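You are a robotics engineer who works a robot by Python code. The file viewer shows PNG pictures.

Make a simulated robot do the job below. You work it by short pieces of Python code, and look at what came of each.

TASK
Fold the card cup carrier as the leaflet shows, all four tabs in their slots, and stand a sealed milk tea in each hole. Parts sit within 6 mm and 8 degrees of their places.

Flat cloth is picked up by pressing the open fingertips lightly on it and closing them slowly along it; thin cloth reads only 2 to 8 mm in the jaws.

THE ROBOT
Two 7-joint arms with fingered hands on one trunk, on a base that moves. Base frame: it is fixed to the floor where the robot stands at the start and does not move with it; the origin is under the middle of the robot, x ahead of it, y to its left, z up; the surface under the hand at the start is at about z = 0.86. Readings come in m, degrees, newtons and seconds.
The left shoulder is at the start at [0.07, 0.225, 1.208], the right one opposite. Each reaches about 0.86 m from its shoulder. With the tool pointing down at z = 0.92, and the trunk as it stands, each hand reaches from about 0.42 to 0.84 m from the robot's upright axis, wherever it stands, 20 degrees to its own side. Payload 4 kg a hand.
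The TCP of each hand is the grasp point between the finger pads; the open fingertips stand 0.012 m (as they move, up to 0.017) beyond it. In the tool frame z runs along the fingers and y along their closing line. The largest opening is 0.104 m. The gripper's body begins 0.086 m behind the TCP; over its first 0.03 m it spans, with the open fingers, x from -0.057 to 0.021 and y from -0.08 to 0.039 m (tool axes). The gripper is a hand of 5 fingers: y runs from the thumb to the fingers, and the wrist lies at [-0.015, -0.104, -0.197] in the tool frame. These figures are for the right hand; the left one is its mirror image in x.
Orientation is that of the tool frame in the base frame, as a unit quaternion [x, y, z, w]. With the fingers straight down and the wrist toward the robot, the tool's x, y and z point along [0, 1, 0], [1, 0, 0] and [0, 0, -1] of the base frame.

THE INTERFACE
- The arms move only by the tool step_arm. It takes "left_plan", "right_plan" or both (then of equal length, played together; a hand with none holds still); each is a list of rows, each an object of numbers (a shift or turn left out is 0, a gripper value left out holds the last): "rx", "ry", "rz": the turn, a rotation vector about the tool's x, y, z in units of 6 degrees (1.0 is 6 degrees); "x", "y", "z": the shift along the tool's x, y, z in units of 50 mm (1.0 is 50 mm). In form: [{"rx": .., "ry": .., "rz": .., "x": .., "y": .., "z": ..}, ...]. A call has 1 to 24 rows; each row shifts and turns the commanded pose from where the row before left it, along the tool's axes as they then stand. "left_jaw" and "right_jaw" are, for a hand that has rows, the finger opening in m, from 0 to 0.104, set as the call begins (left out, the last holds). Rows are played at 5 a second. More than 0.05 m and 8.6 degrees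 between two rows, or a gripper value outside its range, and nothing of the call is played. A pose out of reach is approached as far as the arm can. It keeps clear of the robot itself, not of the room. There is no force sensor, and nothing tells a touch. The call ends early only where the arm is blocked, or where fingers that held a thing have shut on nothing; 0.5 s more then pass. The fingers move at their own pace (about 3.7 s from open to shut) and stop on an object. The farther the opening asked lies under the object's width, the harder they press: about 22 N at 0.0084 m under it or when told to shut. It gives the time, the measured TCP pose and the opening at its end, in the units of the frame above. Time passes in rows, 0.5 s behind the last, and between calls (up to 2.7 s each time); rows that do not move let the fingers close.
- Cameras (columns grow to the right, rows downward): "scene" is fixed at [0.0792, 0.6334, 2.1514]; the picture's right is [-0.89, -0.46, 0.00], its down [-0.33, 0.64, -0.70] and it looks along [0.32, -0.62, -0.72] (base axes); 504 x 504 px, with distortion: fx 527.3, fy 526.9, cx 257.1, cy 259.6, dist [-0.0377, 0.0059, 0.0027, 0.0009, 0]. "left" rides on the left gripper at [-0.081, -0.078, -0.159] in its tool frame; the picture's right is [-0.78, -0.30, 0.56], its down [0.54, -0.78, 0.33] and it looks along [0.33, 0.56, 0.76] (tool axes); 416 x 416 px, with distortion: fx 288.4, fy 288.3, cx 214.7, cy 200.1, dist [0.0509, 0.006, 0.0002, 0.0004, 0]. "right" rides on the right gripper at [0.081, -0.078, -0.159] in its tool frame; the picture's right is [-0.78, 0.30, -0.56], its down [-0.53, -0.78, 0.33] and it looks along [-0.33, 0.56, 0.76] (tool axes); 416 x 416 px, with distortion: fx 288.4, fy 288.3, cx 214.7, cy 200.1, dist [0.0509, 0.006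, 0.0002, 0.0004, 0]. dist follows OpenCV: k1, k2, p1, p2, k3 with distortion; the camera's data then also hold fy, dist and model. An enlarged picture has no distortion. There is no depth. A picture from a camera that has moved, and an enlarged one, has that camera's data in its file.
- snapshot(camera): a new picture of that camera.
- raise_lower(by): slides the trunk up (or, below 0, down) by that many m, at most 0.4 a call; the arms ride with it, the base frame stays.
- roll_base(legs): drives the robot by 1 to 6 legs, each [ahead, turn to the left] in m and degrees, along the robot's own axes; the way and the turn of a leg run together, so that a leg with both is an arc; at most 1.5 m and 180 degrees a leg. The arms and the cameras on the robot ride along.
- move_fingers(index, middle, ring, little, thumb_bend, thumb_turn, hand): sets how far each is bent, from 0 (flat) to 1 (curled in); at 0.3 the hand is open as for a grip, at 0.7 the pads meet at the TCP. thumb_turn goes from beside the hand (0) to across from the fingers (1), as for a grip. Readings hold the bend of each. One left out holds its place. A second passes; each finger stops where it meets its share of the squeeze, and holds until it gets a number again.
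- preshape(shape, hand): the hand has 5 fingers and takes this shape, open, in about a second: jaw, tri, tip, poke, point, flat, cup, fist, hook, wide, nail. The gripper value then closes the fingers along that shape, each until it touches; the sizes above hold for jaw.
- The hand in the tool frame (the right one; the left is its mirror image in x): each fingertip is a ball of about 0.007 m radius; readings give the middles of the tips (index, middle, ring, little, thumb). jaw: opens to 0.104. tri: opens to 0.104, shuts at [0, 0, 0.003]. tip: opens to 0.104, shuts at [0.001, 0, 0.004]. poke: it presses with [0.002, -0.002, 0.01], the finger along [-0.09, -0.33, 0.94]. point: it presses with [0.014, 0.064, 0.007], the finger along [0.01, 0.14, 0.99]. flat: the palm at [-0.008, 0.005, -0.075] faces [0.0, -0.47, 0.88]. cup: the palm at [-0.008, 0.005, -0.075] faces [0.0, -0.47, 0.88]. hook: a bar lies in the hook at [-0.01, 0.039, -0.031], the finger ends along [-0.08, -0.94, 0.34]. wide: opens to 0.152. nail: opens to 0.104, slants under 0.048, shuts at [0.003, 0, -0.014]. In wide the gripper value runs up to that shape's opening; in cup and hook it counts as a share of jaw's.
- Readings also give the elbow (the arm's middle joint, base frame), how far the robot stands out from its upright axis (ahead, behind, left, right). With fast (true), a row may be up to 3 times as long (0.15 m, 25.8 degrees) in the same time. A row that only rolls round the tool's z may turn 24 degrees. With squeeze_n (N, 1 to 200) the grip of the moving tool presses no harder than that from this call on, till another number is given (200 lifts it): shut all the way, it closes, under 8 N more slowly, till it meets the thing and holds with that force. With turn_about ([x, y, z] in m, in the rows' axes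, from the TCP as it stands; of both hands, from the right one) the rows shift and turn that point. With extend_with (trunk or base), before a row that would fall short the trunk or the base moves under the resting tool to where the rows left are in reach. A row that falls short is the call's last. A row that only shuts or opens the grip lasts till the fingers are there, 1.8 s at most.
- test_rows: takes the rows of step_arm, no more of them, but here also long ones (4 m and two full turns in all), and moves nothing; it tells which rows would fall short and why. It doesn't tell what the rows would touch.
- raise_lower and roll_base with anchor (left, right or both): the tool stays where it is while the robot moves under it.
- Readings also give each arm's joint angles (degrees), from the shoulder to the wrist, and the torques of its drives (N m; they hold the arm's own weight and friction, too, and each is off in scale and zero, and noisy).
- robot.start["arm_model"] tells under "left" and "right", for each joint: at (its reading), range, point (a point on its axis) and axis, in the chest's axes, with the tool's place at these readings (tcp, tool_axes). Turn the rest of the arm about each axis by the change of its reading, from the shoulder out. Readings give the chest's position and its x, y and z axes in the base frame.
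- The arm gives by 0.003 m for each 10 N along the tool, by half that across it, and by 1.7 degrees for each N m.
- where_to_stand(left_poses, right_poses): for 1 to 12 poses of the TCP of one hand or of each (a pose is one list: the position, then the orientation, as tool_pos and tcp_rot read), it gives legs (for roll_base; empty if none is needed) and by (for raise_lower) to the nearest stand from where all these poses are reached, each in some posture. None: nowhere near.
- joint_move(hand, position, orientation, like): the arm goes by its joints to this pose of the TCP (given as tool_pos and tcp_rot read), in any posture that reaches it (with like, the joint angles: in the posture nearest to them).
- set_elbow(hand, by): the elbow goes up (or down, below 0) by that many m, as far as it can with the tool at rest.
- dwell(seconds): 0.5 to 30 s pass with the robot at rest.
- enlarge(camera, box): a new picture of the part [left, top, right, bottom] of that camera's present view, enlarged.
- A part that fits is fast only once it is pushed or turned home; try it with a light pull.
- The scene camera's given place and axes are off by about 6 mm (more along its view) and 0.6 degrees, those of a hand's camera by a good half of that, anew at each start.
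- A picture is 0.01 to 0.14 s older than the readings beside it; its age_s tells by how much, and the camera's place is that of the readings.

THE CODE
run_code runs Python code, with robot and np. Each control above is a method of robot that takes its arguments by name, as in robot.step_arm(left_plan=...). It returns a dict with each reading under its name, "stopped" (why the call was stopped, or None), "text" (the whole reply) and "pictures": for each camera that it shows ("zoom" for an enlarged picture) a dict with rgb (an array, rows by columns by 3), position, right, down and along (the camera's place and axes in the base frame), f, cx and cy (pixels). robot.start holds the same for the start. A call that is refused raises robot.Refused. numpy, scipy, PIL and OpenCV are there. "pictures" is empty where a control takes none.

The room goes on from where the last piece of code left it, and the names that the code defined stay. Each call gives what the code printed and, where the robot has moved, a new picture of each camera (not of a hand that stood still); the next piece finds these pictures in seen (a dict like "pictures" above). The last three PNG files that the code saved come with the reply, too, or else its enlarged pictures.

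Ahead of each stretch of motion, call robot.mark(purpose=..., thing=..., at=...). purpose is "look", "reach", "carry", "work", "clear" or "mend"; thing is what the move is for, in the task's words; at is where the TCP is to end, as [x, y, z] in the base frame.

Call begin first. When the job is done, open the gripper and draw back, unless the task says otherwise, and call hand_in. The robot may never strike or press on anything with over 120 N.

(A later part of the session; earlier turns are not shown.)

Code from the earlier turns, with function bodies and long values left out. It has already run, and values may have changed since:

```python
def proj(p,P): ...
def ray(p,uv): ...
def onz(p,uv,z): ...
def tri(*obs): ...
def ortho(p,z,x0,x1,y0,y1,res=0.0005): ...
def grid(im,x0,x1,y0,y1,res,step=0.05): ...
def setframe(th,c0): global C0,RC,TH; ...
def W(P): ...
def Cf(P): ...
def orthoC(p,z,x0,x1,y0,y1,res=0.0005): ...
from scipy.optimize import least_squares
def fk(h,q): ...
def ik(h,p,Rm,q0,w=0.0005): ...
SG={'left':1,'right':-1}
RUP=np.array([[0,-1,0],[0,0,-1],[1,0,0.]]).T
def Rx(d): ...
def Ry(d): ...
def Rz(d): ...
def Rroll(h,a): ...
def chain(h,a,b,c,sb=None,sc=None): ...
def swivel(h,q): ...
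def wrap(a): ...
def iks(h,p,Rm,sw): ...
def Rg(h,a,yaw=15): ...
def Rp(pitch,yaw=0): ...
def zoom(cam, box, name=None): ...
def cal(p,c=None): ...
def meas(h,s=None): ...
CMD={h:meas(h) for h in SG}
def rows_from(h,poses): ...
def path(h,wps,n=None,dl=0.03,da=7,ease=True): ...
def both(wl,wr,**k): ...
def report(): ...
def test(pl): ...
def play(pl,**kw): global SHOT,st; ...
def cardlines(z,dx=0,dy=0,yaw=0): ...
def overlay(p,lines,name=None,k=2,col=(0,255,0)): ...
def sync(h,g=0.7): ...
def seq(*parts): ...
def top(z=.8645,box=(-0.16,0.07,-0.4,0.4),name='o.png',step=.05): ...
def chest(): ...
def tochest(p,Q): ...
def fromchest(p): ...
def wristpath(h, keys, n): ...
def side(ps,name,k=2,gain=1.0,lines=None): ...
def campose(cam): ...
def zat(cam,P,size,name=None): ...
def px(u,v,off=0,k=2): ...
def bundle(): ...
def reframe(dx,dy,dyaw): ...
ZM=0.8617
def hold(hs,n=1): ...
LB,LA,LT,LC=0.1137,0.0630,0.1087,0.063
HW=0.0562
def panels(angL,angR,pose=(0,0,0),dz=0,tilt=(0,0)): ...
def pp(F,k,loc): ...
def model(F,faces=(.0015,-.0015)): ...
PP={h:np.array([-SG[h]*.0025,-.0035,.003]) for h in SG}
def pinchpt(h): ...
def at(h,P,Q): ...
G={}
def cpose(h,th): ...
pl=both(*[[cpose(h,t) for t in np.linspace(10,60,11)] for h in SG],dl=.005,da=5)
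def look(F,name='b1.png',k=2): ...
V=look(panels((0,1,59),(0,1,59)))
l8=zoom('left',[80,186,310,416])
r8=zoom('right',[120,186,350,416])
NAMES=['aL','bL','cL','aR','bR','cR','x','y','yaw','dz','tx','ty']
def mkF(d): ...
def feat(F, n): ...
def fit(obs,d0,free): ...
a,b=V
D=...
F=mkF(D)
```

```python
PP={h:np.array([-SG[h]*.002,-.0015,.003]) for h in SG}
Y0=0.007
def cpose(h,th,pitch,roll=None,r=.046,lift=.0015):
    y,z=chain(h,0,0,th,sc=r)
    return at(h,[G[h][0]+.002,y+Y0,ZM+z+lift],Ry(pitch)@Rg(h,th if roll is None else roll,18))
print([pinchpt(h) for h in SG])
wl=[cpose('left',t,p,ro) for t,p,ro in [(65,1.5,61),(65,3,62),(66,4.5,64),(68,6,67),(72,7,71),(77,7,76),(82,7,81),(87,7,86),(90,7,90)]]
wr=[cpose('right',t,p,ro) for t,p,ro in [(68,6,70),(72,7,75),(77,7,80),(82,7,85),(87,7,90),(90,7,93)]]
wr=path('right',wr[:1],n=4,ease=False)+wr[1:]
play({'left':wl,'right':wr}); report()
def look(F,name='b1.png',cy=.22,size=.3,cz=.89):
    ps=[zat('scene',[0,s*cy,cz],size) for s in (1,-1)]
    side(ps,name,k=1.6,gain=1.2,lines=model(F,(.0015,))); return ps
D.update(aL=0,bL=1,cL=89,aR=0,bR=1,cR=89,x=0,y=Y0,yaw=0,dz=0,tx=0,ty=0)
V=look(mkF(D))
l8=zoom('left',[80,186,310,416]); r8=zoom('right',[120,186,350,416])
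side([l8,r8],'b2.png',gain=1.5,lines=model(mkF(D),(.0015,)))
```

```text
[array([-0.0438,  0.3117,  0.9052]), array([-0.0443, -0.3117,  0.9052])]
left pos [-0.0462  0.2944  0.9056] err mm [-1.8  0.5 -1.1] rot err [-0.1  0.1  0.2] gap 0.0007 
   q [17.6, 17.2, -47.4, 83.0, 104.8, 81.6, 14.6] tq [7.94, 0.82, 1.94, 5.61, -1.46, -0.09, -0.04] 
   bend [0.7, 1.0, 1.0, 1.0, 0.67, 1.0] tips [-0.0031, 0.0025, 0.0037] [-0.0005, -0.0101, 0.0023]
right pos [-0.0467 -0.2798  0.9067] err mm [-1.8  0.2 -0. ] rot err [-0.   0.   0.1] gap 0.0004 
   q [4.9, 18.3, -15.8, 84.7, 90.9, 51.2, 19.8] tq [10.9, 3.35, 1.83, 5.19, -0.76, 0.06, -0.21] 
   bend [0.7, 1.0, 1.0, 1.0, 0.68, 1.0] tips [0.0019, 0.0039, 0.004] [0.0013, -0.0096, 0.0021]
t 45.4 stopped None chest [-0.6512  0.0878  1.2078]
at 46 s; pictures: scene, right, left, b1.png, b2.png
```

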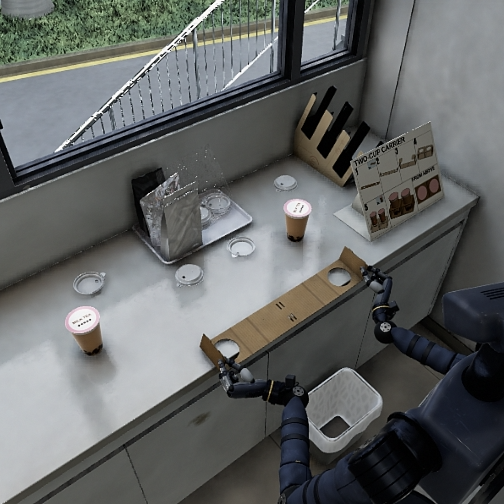

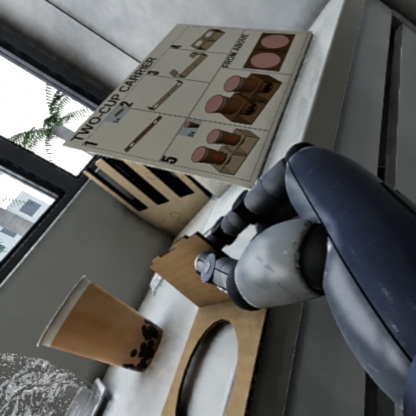

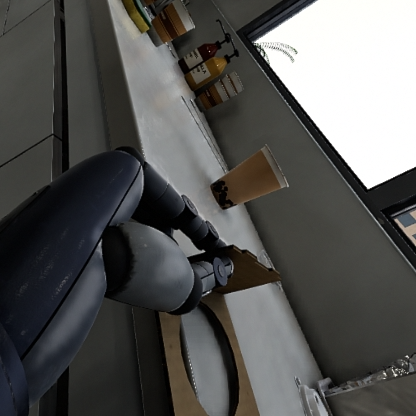

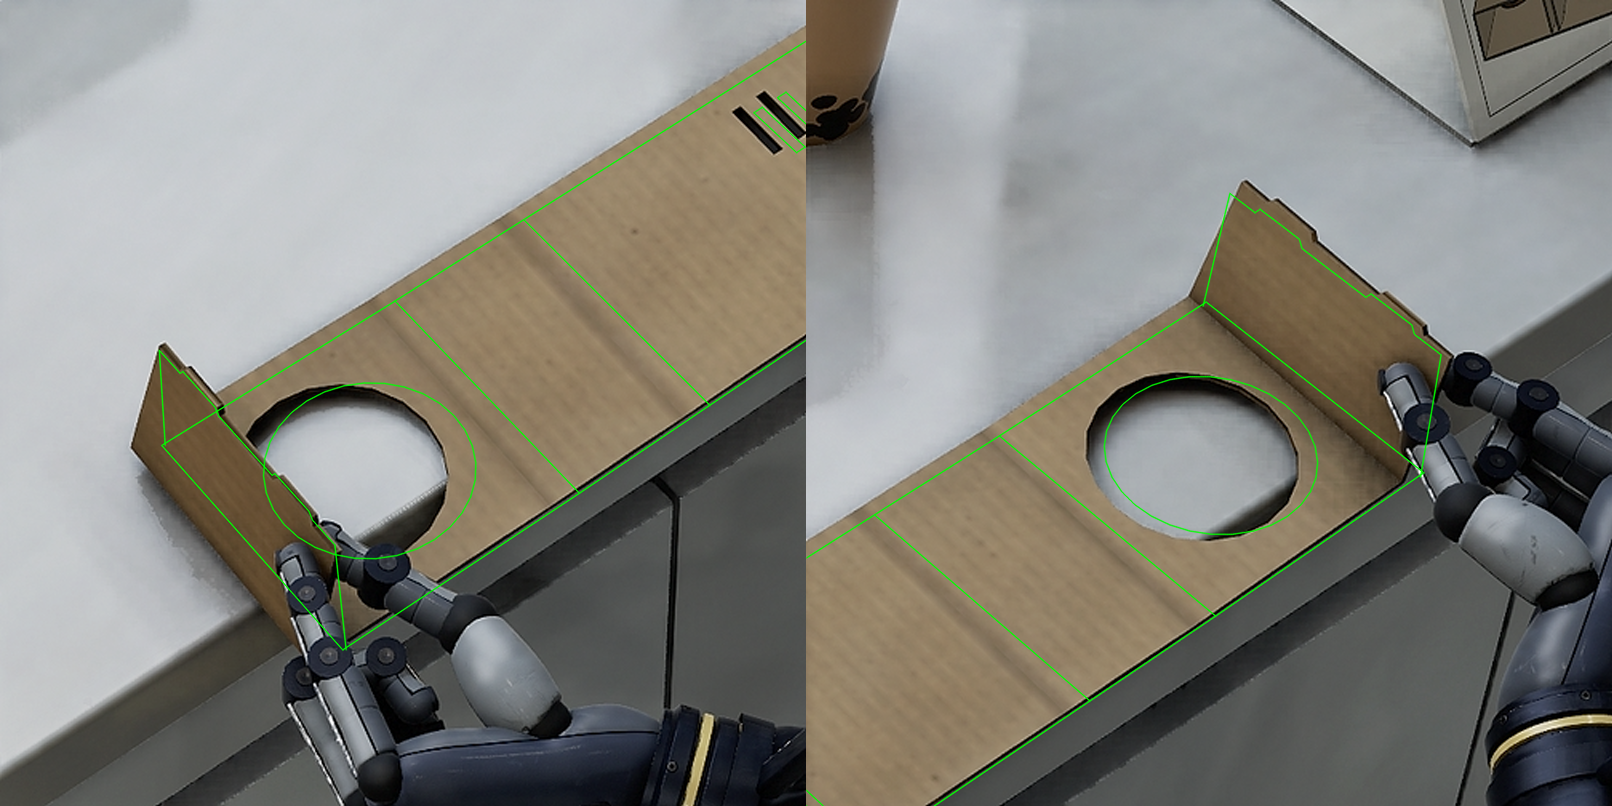

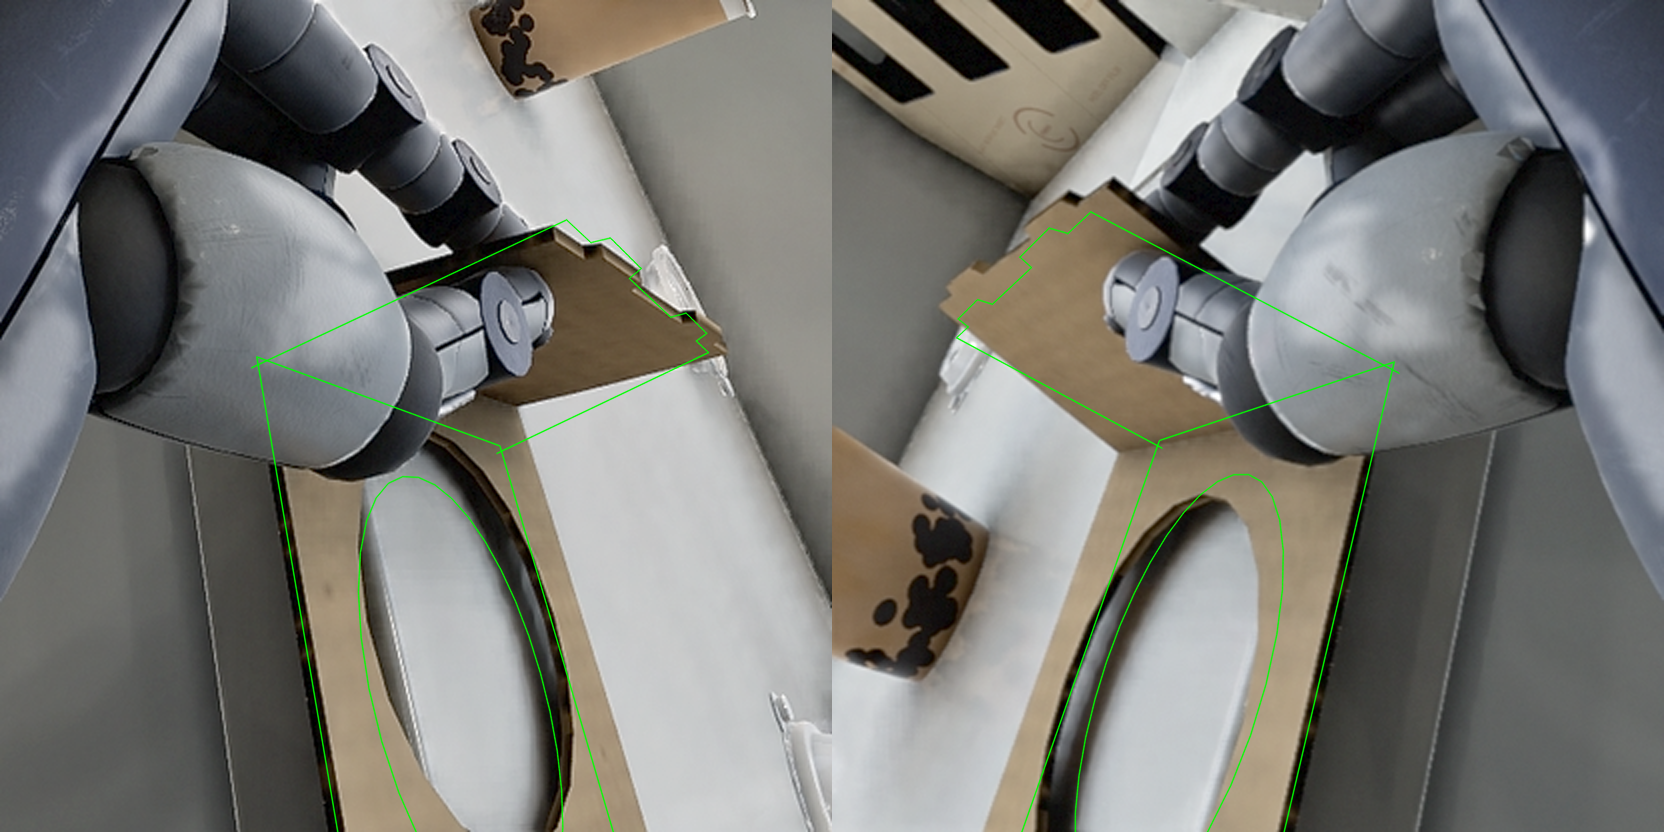

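```python
def sx(u,v): return px(u,v,806 if u>=806 else 0,1.6)
def hx(u,v): return px(u,v,832 if u>=832 else 0,2)
a,b=V
D=fit([(a,'LCFo',sx(160,346)),(a,'LBFo',sx(131,447)),(a,'LAFi',sx(372,302)),(a,'L0Fi',sx(502,218)),(a,'LANi',sx(551,506)),(a,'L0Ni',sx(684,419)),
 (b,'RCFi',sx(1240,184)),(b,'RBFi',sx(1190,295)),(b,'RAFi',sx(982,436)),(b,'RANi',sx(1193,630)),(b,'R0Fi',sx(855,520)),
 (l8,'LCFi',hx(726,356)),(l8,'LCNi',hx(553,239)),(l8,'LBFi',hx(519,406)),(r8,'RCFi',hx(940,308)),(r8,'RCNi',hx(1106,188)),(r8,'RBFi',hx(1118,453))],D,NAMES)
F=mkF(D)
for h in SG:
    o,M=F[(SG[h],'C')]; print(h,(pinchpt(h)-o)@M)
```

```text
{'aL': -1.0, 'bL': 2.8, 'cL': 98.4, 'aR': 3.5, 'bR': -0.1, 'cR': 76.1, 'x': 0.0024, 'y': 0.0159, 'yaw': -0.3, 'dz': -0.0008, 'tx': 0.6, 'ty': -4.2}
res [ 0.1 -1.5  0.7  0.6 -0.2 -0.7 -0.2  0.6  1.7  0.5  0.8 -0.4  4.4 -1.8 -0.1  1.2 -0.6 -0.7  0.1  0.6 -0.6 -0.7  1.3 -0.7  0.  -0.2 -1.1  3.7 -0.4  0.1 -0.7
  1.8 -0.9  4.4]
left [-0.0421  0.0474  0.0003]
right [-0.0396  0.0448 -0.0008]
at 46 s; pictures: none, as the robot has not moved
```

```python
Y0=0.0159
wl=[cpose('left',t,p,ro,r=.047,lift=.0005) for t,p,ro in zip(np.linspace(101,103,6),np.linspace(7.5,10,6),[90]*6)]
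wr=[cpose('right',t,p,ro,r=.0455,lift=.001) for t,p,ro in zip(np.linspace(83,103,6),np.linspace(7.5,10,6),np.linspace(98,118,6))]
play({'left':wl,'right':wr})
V0=look(mkF(D),'b0.png')
l7=zoom('left',[80,186,310,416]); r7=zoom('right',[120,186,350,416]); side([l7,r7],'b3.png',gain=1.5)
play(hold(SG),left_jaw=0.022,right_jaw=0.022); report()
D.update(aL=0,bL=0,cL=90,aR=0,bR=0,cR=90,x=0,y=Y0,yaw=0,dz=0,tx=0,ty=0)
V=look(mkF(D))
l8=zoom('left',[80,186,310,416]); r8=zoom('right',[120,186,350,416])
side([l8,r8],'b2.png',gain=1.5,lines=model(mkF(D),(.0015,)))
```

```text
left pos [-0.0461  0.2931  0.9064] err mm [-1.5  0.9  0.8] rot err [ 0.2 -0.1  0.3] gap 0.0217 
   q [17.1, 17.1, -46.9, 85.0, 106.8, 81.3, 10.7] tq [8.19, 0.75, 1.87, 5.37, -1.5, -0.15, -0.02] 
   bend [0.62, 0.93, 0.95, 0.96, 0.6, 1.0] tips [-0.0002, 0.0172, 0.004] [-0.0001, -0.0187, 0.0026]
right pos [-0.0463 -0.2619  0.9051] err mm [-1.4  0.  -0.6] rot err [ 0.1 -0.3  0.4] gap 0.0223 
   q [6.1, 25.5, -23.1, 79.8, 76.8, 53.5, 17.5] tq [10.95, 4.57, 2.37, 4.95, -0.7, 0.4, -0.11] 
   bend [0.61, 0.93, 0.95, 0.96, 0.6, 1.0] tips [0.0005, 0.018, 0.0037] [0.0006, -0.0183, 0.0022]
t 49.4 stopped None chest [-0.6512  0.0877  1.2077]
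at 50 s; pictures: scene, right, left, b3.png, b1.png, b2.png
```

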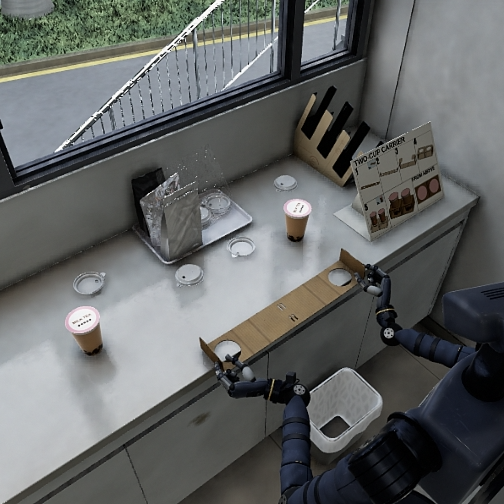

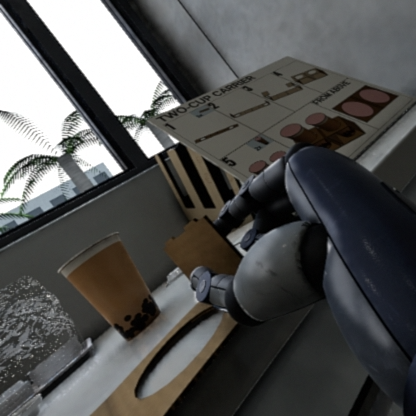

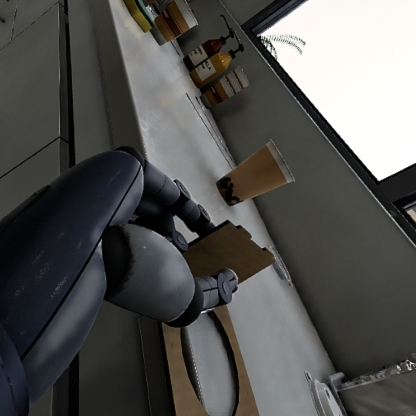

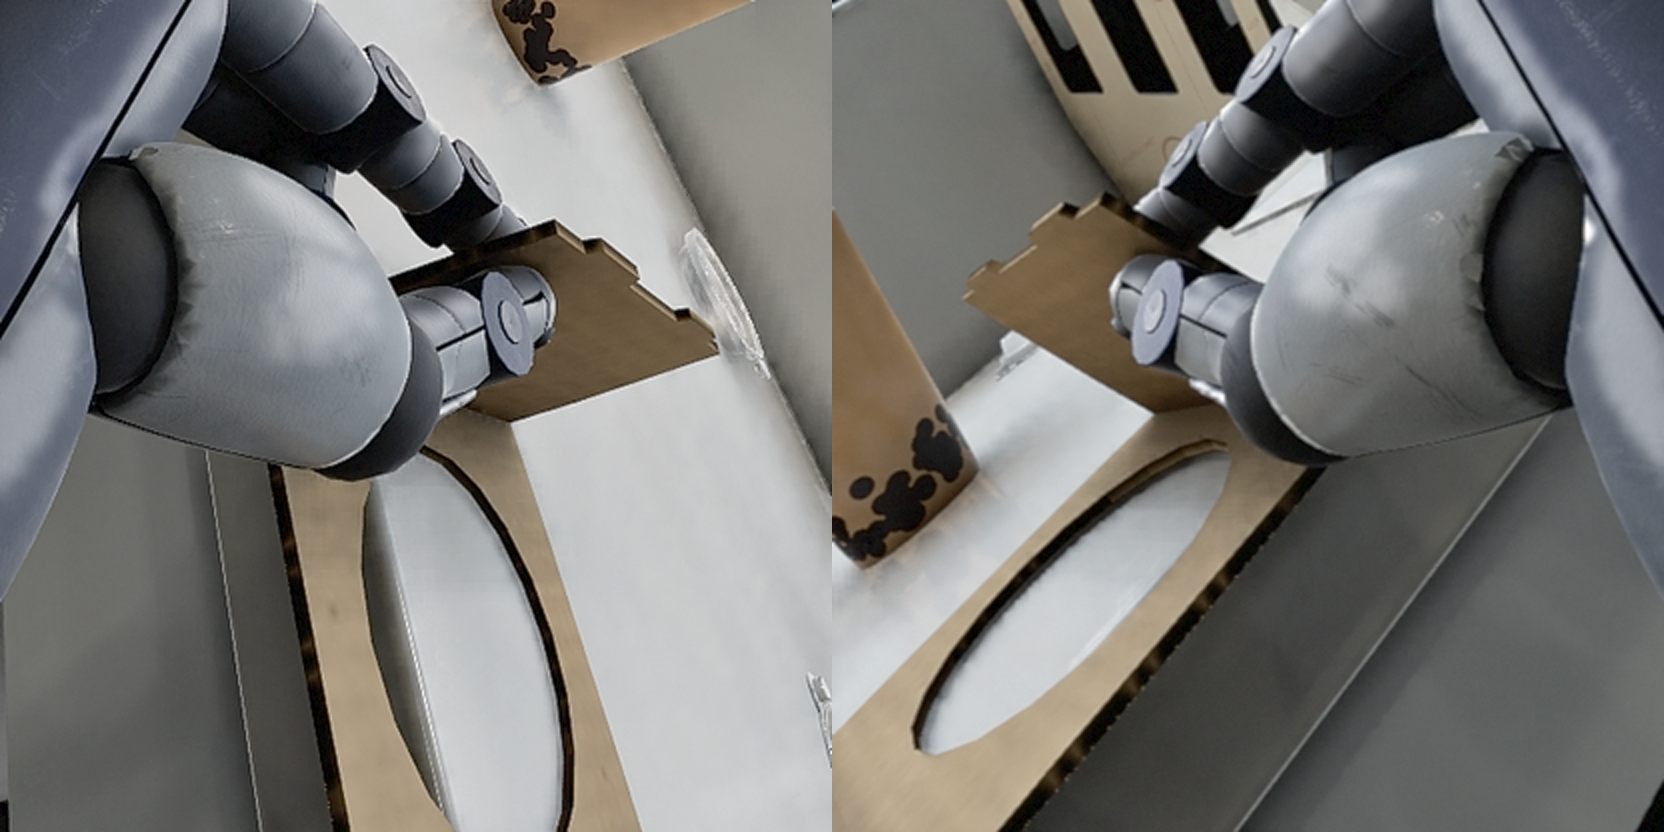

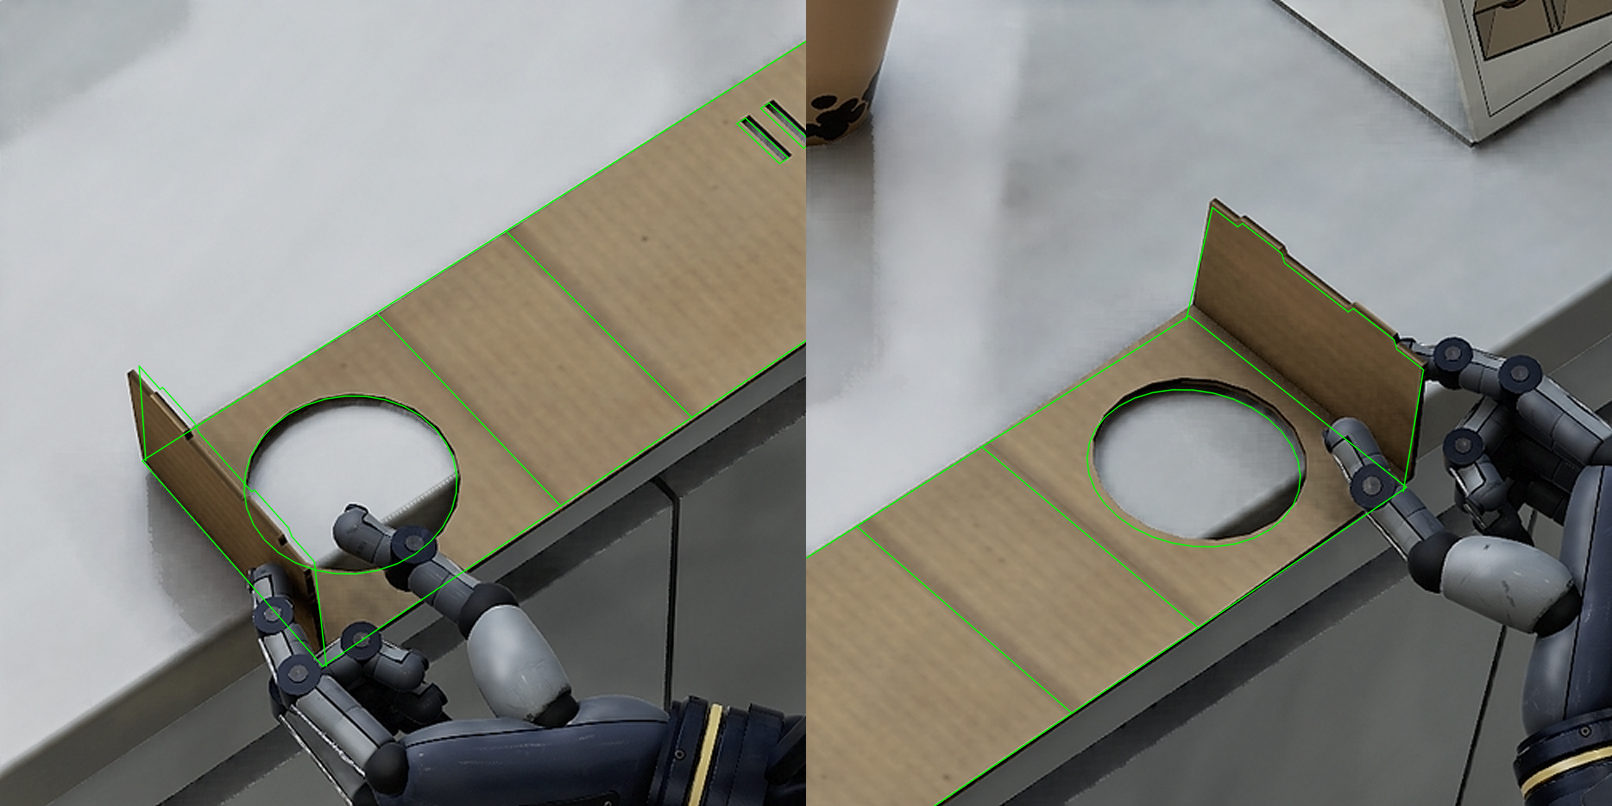

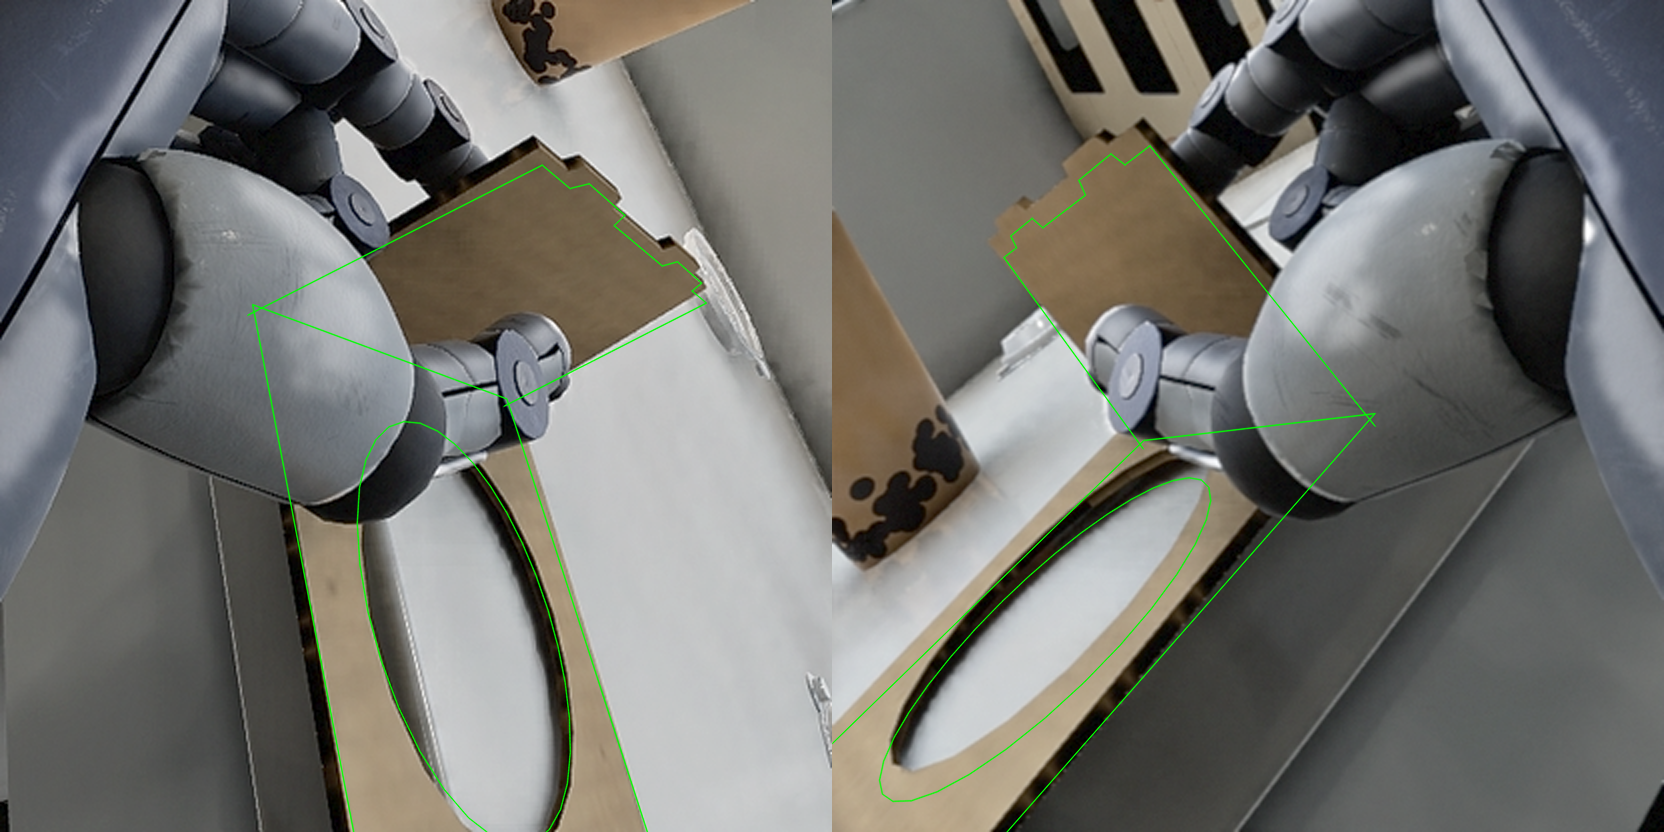

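```python
play(hold(SG),left_jaw=0.056,right_jaw=0.056)
D.update(cL=75,cR=75,y=.014)
V=look(mkF(D))
l8=zoom('left',[80,140,310,370]); r8=zoom('right',[120,140,350,370])
side([l8,r8],'b2.png',gain=1.5,lines=model(mkF(D),(.0015,)))
```

```text
at 51 s; pictures: scene, right, left, b1.png, b2.png
```

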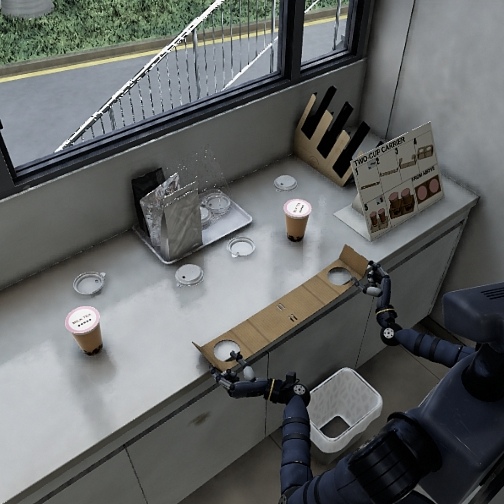

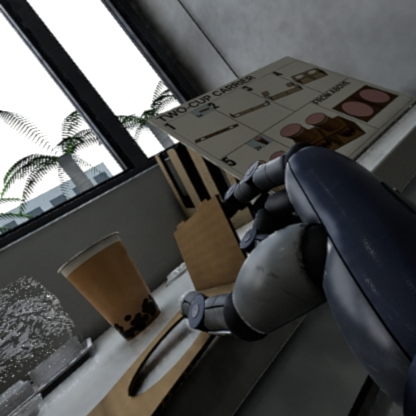

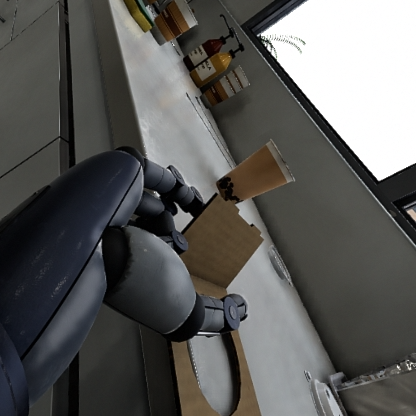

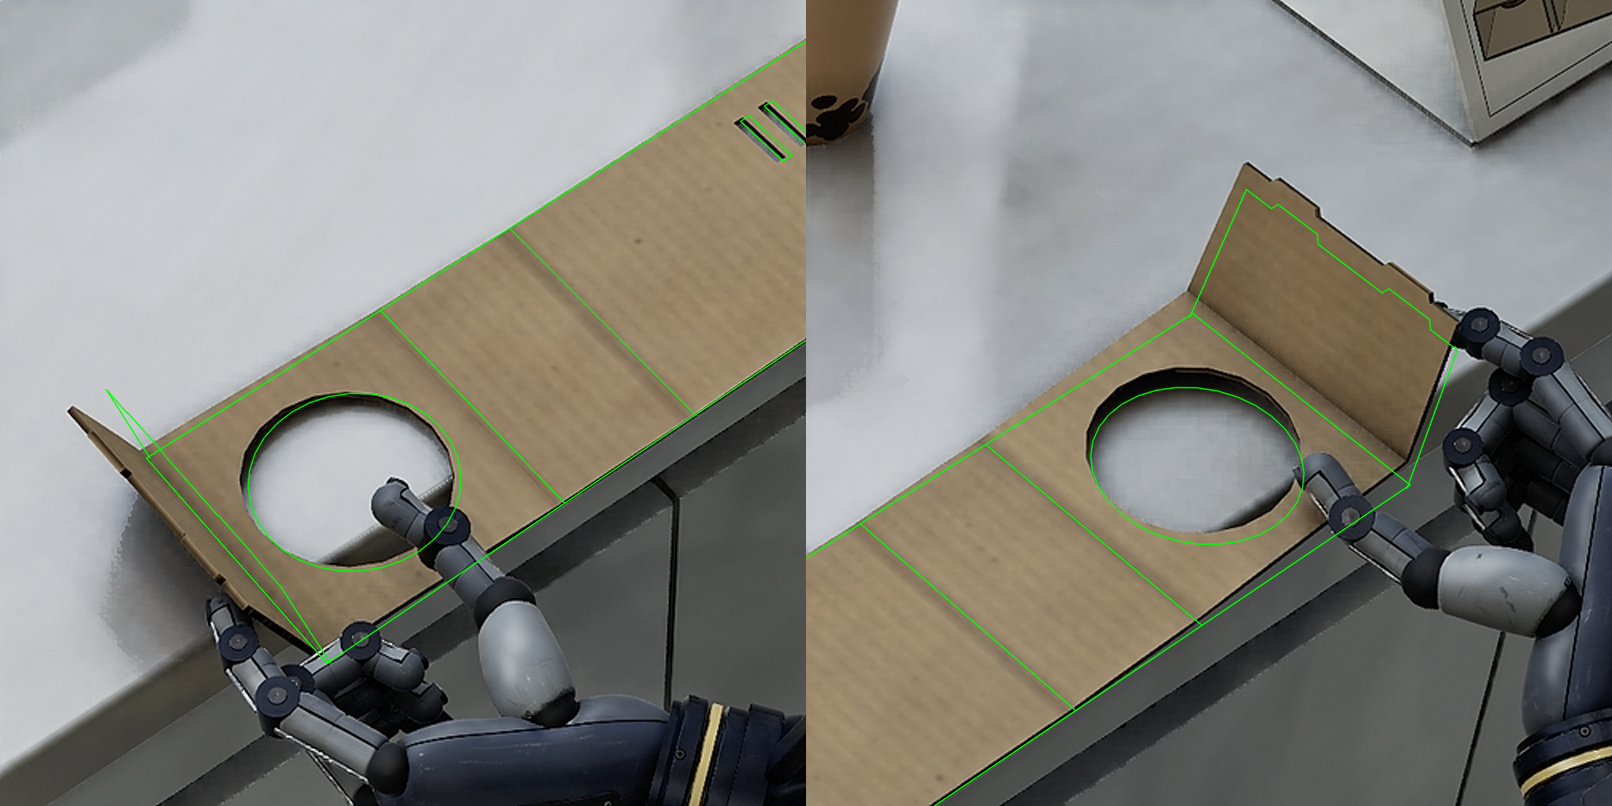

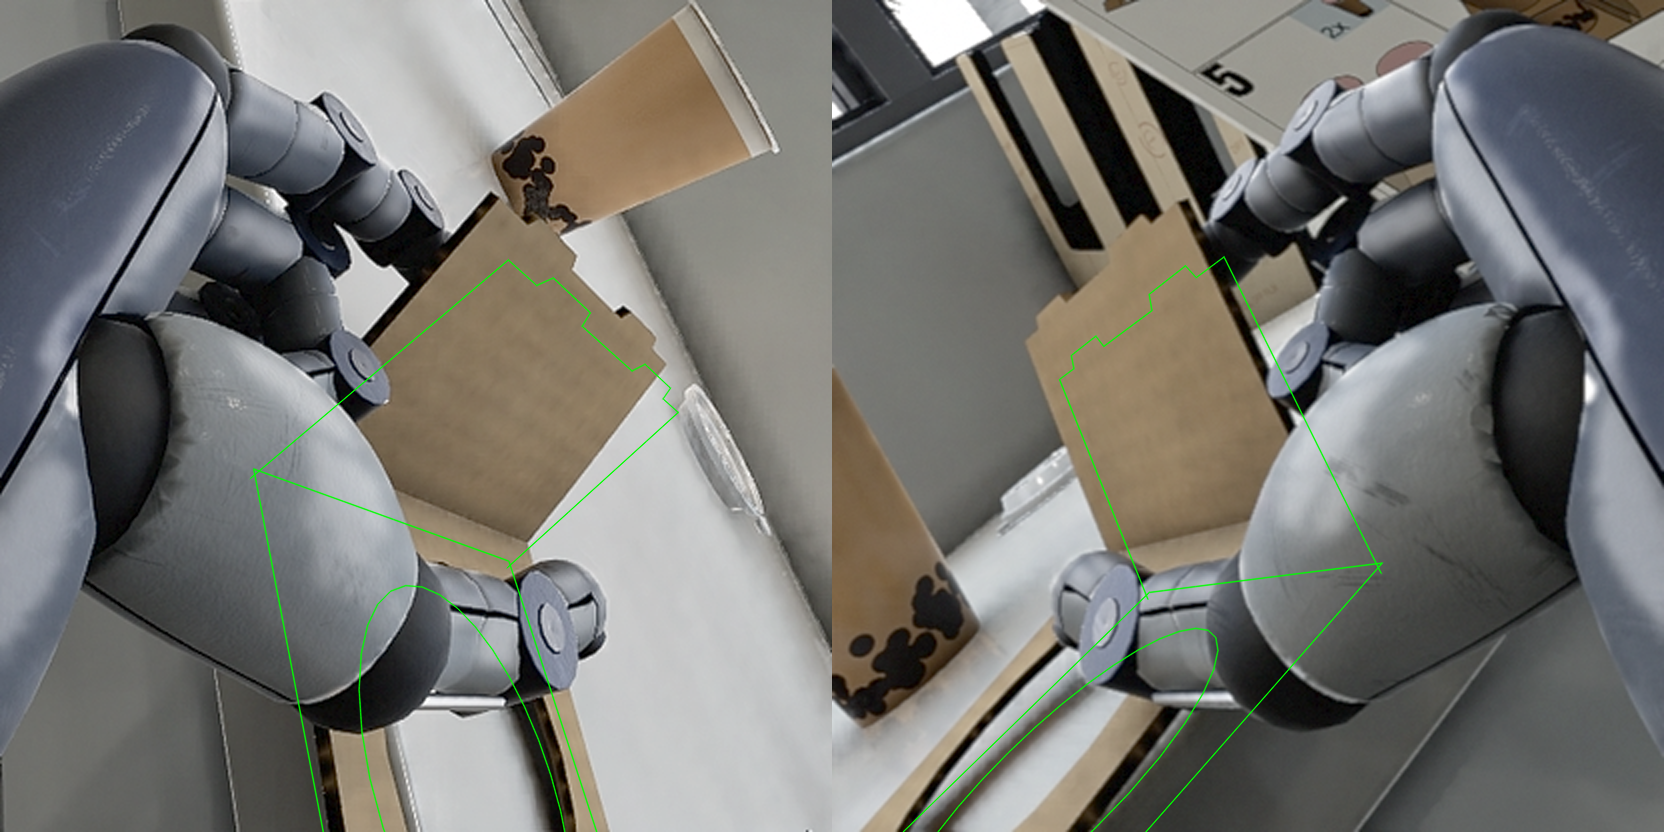

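```python
robot.mark(purpose='clear',thing='end panels of the card cup carrier',at=list(W(cpose('right',50,4)[0])))
pl=both([cpose('left',t,p,ro) for t,p,ro in [(80,7,73),(50,4,52)]],[cpose('right',t,p,ro) for t,p,ro in [(80,7,88),(50,4,52)]],dl=.008,da=8)
play(pl); report()
D.update(cL=50,cR=50,y=.016)
V=look(mkF(D))
l8=zoom('left',[80,140,310,370]); r8=zoom('right',[120,140,350,370])
side([l8,r8],'b2.png',gain=1.5,lines=model(mkF(D),(.0015,)))
```

```text
left pos [-0.0435  0.3301  0.895 ] err mm [ 0.8 -0.2 -0.4] rot err [-0.1 -0.  -0.1] gap 0.0561 
   q [13.9, 14.2, -35.2, 92.8, 124.5, 77.7, 28.6] tq [8.18, 0.66, 2.12, 5.9, -1.37, -0.18, 0.01] 
   bend [0.48, 0.93, 0.95, 0.96, 0.48, 1.0] tips [-0.0004, 0.0349, 0.0039] [-0.0001, -0.0351, 0.0032]
right pos [-0.0449 -0.2986  0.8946] err mm [-0.  -0.1 -0.8] rot err [-0.2 -0.   0.2] gap 0.0555 
   q [5.3, 12.5, -8.0, 94.5, 126.8, 52.0, 16.5] tq [11.35, 2.87, 1.68, 5.9, -0.69, -0.53, -0.14] 
   bend [0.48, 0.93, 0.95, 0.96, 0.49, 1.0] tips [-0.0007, 0.0354, 0.0035] [-0.0002, -0.0362, 0.0025]
t 53.5 stopped None chest [-0.6509  0.0877  1.2075]
at 53 s; pictures: scene, right, left, b1.png, b2.png
```

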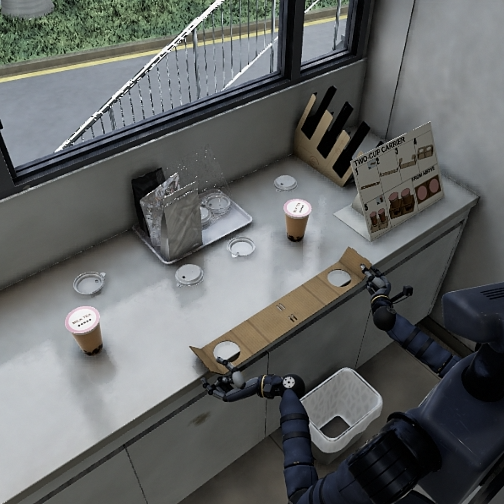

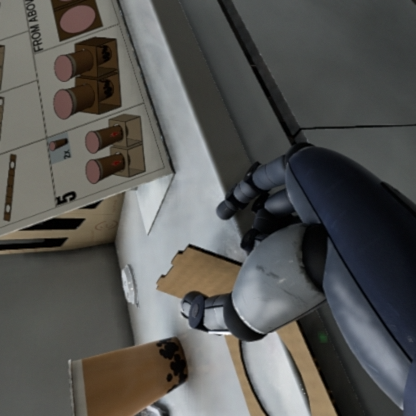

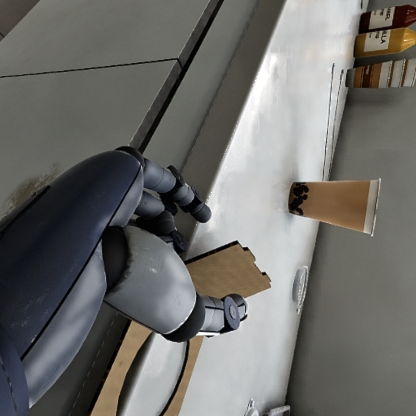

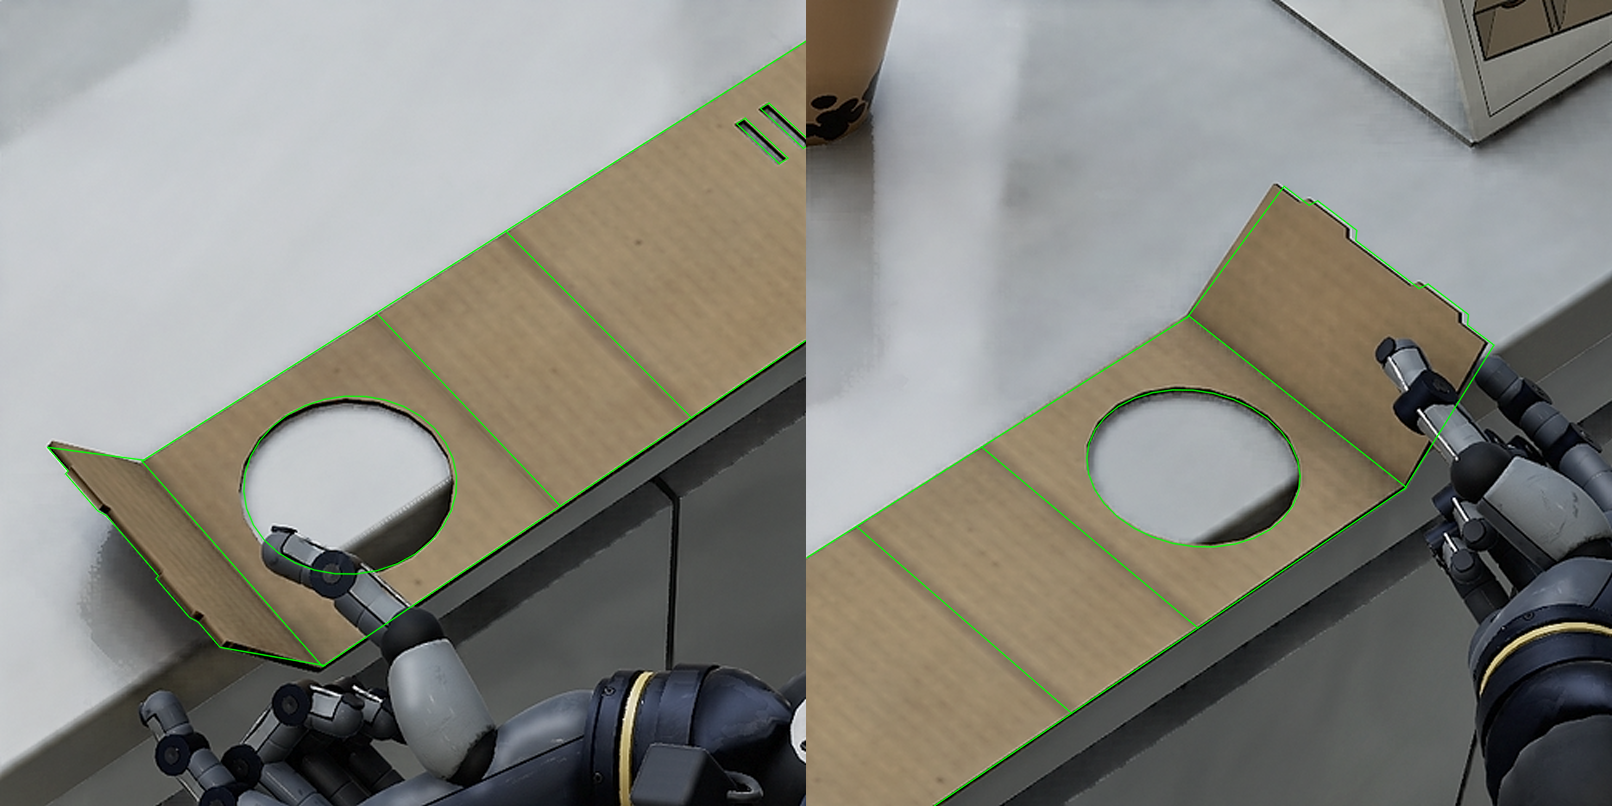

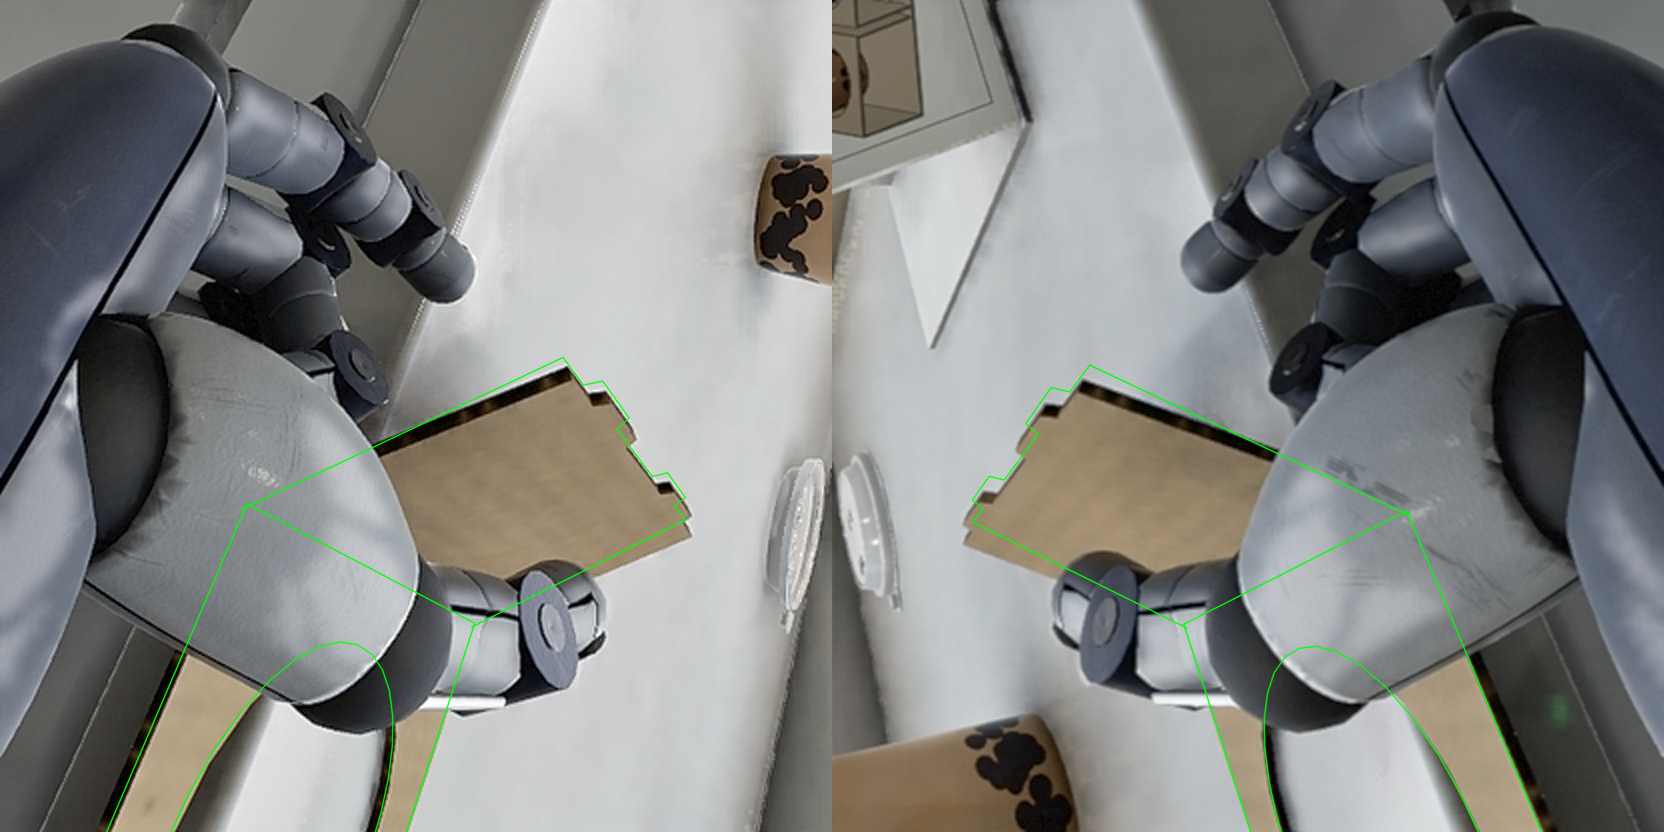

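```python
def Rg2(h,a,yaw=18,pit=6): return Rx(SG[h]*a)@Ry(pit)@Rz(SG[h]*yaw)@RUP
def cpose(h,th,lead=0,r=.046,lift=0.0,x=-.0425):
    y,z=chain(h,0,0,th,sc=r)
    return at(h,[x,y+Y0,ZM+z+lift],Rg2(h,th+lead))
Y0=0.0162
robot.mark(purpose='work',thing='end panels of the card cup carrier',at=list(W(cpose('right',142)[0])))
play(both([cpose('left',54)],[cpose('right',55)],dl=.002,da=2),left_jaw=0.02,right_jaw=0.02)
play(hold(SG),left_jaw=0.0,right_jaw=0.0,squeeze_n=10); report()
ths=np.linspace(60,142,18)
pl=both([cpose('left',t,0,lift=.001) for t in ths],[cpose('right',t,min(5,(t-55)/6),lift=.001) for t in ths],dl=.006,da=6)
play(pl); report()
D.update(cL=142,cR=142,y=Y0)
V=look(mkF(D))
l8=zoom('left',[80,186,310,416]); r8=zoom('right',[120,186,350,416])
side([l8,r8],'b2.png',gain=1.5,lines=model(mkF(D),(.0015,)))
```

```text
left pos [-0.0452  0.3287  0.8962] err mm [-0.3  0.7  0.3] rot err [-0.1  0.   0.3] gap 0.0005 
   q [15.6, 10.9, -35.5, 88.6, 120.3, 82.0, 29.5] tq [8.81, -0.22, 1.93, 5.61, -1.51, -0.1, 0.0] 
   bend [0.7, 0.97, 0.99, 1.0, 0.69, 1.0] tips [-0.0027, 0.005, 0.0038] [-0.0008, -0.0067, 0.0029]
right pos [-0.0462 -0.2945  0.8948] err mm [-1.3  0.4 -1.5] rot err [ 0.3 -0.2  0.3] gap 0.0001 
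   q [7.6, 12.9, -12.5, 91.5, 121.0, 58.7, 21.8] tq [12.27, 2.64, 1.57, 5.55, -0.84, -0.24, -0.09] 
   bend [0.69, 0.97, 0.99, 1.0, 0.7, 1.0] tips [0.0015, 0.0059, 0.0037] [-0.0003, -0.0066, 0.0029]
t 56.5 stopped None chest [-0.651   0.0876  1.2076]
left pos [-0.0452  0.2696  0.891 ] err mm [-0.3  1.3  0.7] rot err [ 0.3 -0.2  0.3] gap 0.0005 
   q [25.6, 17.9, -60.4, 54.0, 72.9, 90.1, 6.7] tq [9.09, 1.32, 2.21, 3.76, -0.86, 0.35, 0.03] 
   bend [0.7, 1.0, 1.0, 1.0, 0.69, 1.0] tips [-0.0024, 0.0065, 0.0038] [-0.0004, -0.0076, 0.0019]
right pos [-0.0462 -0.2364  0.8893] err mm [-1.3 -0.4 -1.2] rot err [-0.2 -0.  -0.1] gap 0.0001 
   q [19.6, 24.3, -38.2, 49.7, 54.0, 80.1, 23.6] tq [13.65, 4.19, 2.26, 3.57, -0.37, 0.63, -0.12] 
   bend [0.69, 1.0, 1.0, 1.0, 0.7, 1.0] tips [0.0015, 0.0059, 0.0037] [-0.0003, -0.0066, 0.0029]
t 60.9 stopped None chest [-0.6512  0.0878  1.2078]
at 61 s; pictures: scene, right, left, b1.png, b2.png
```

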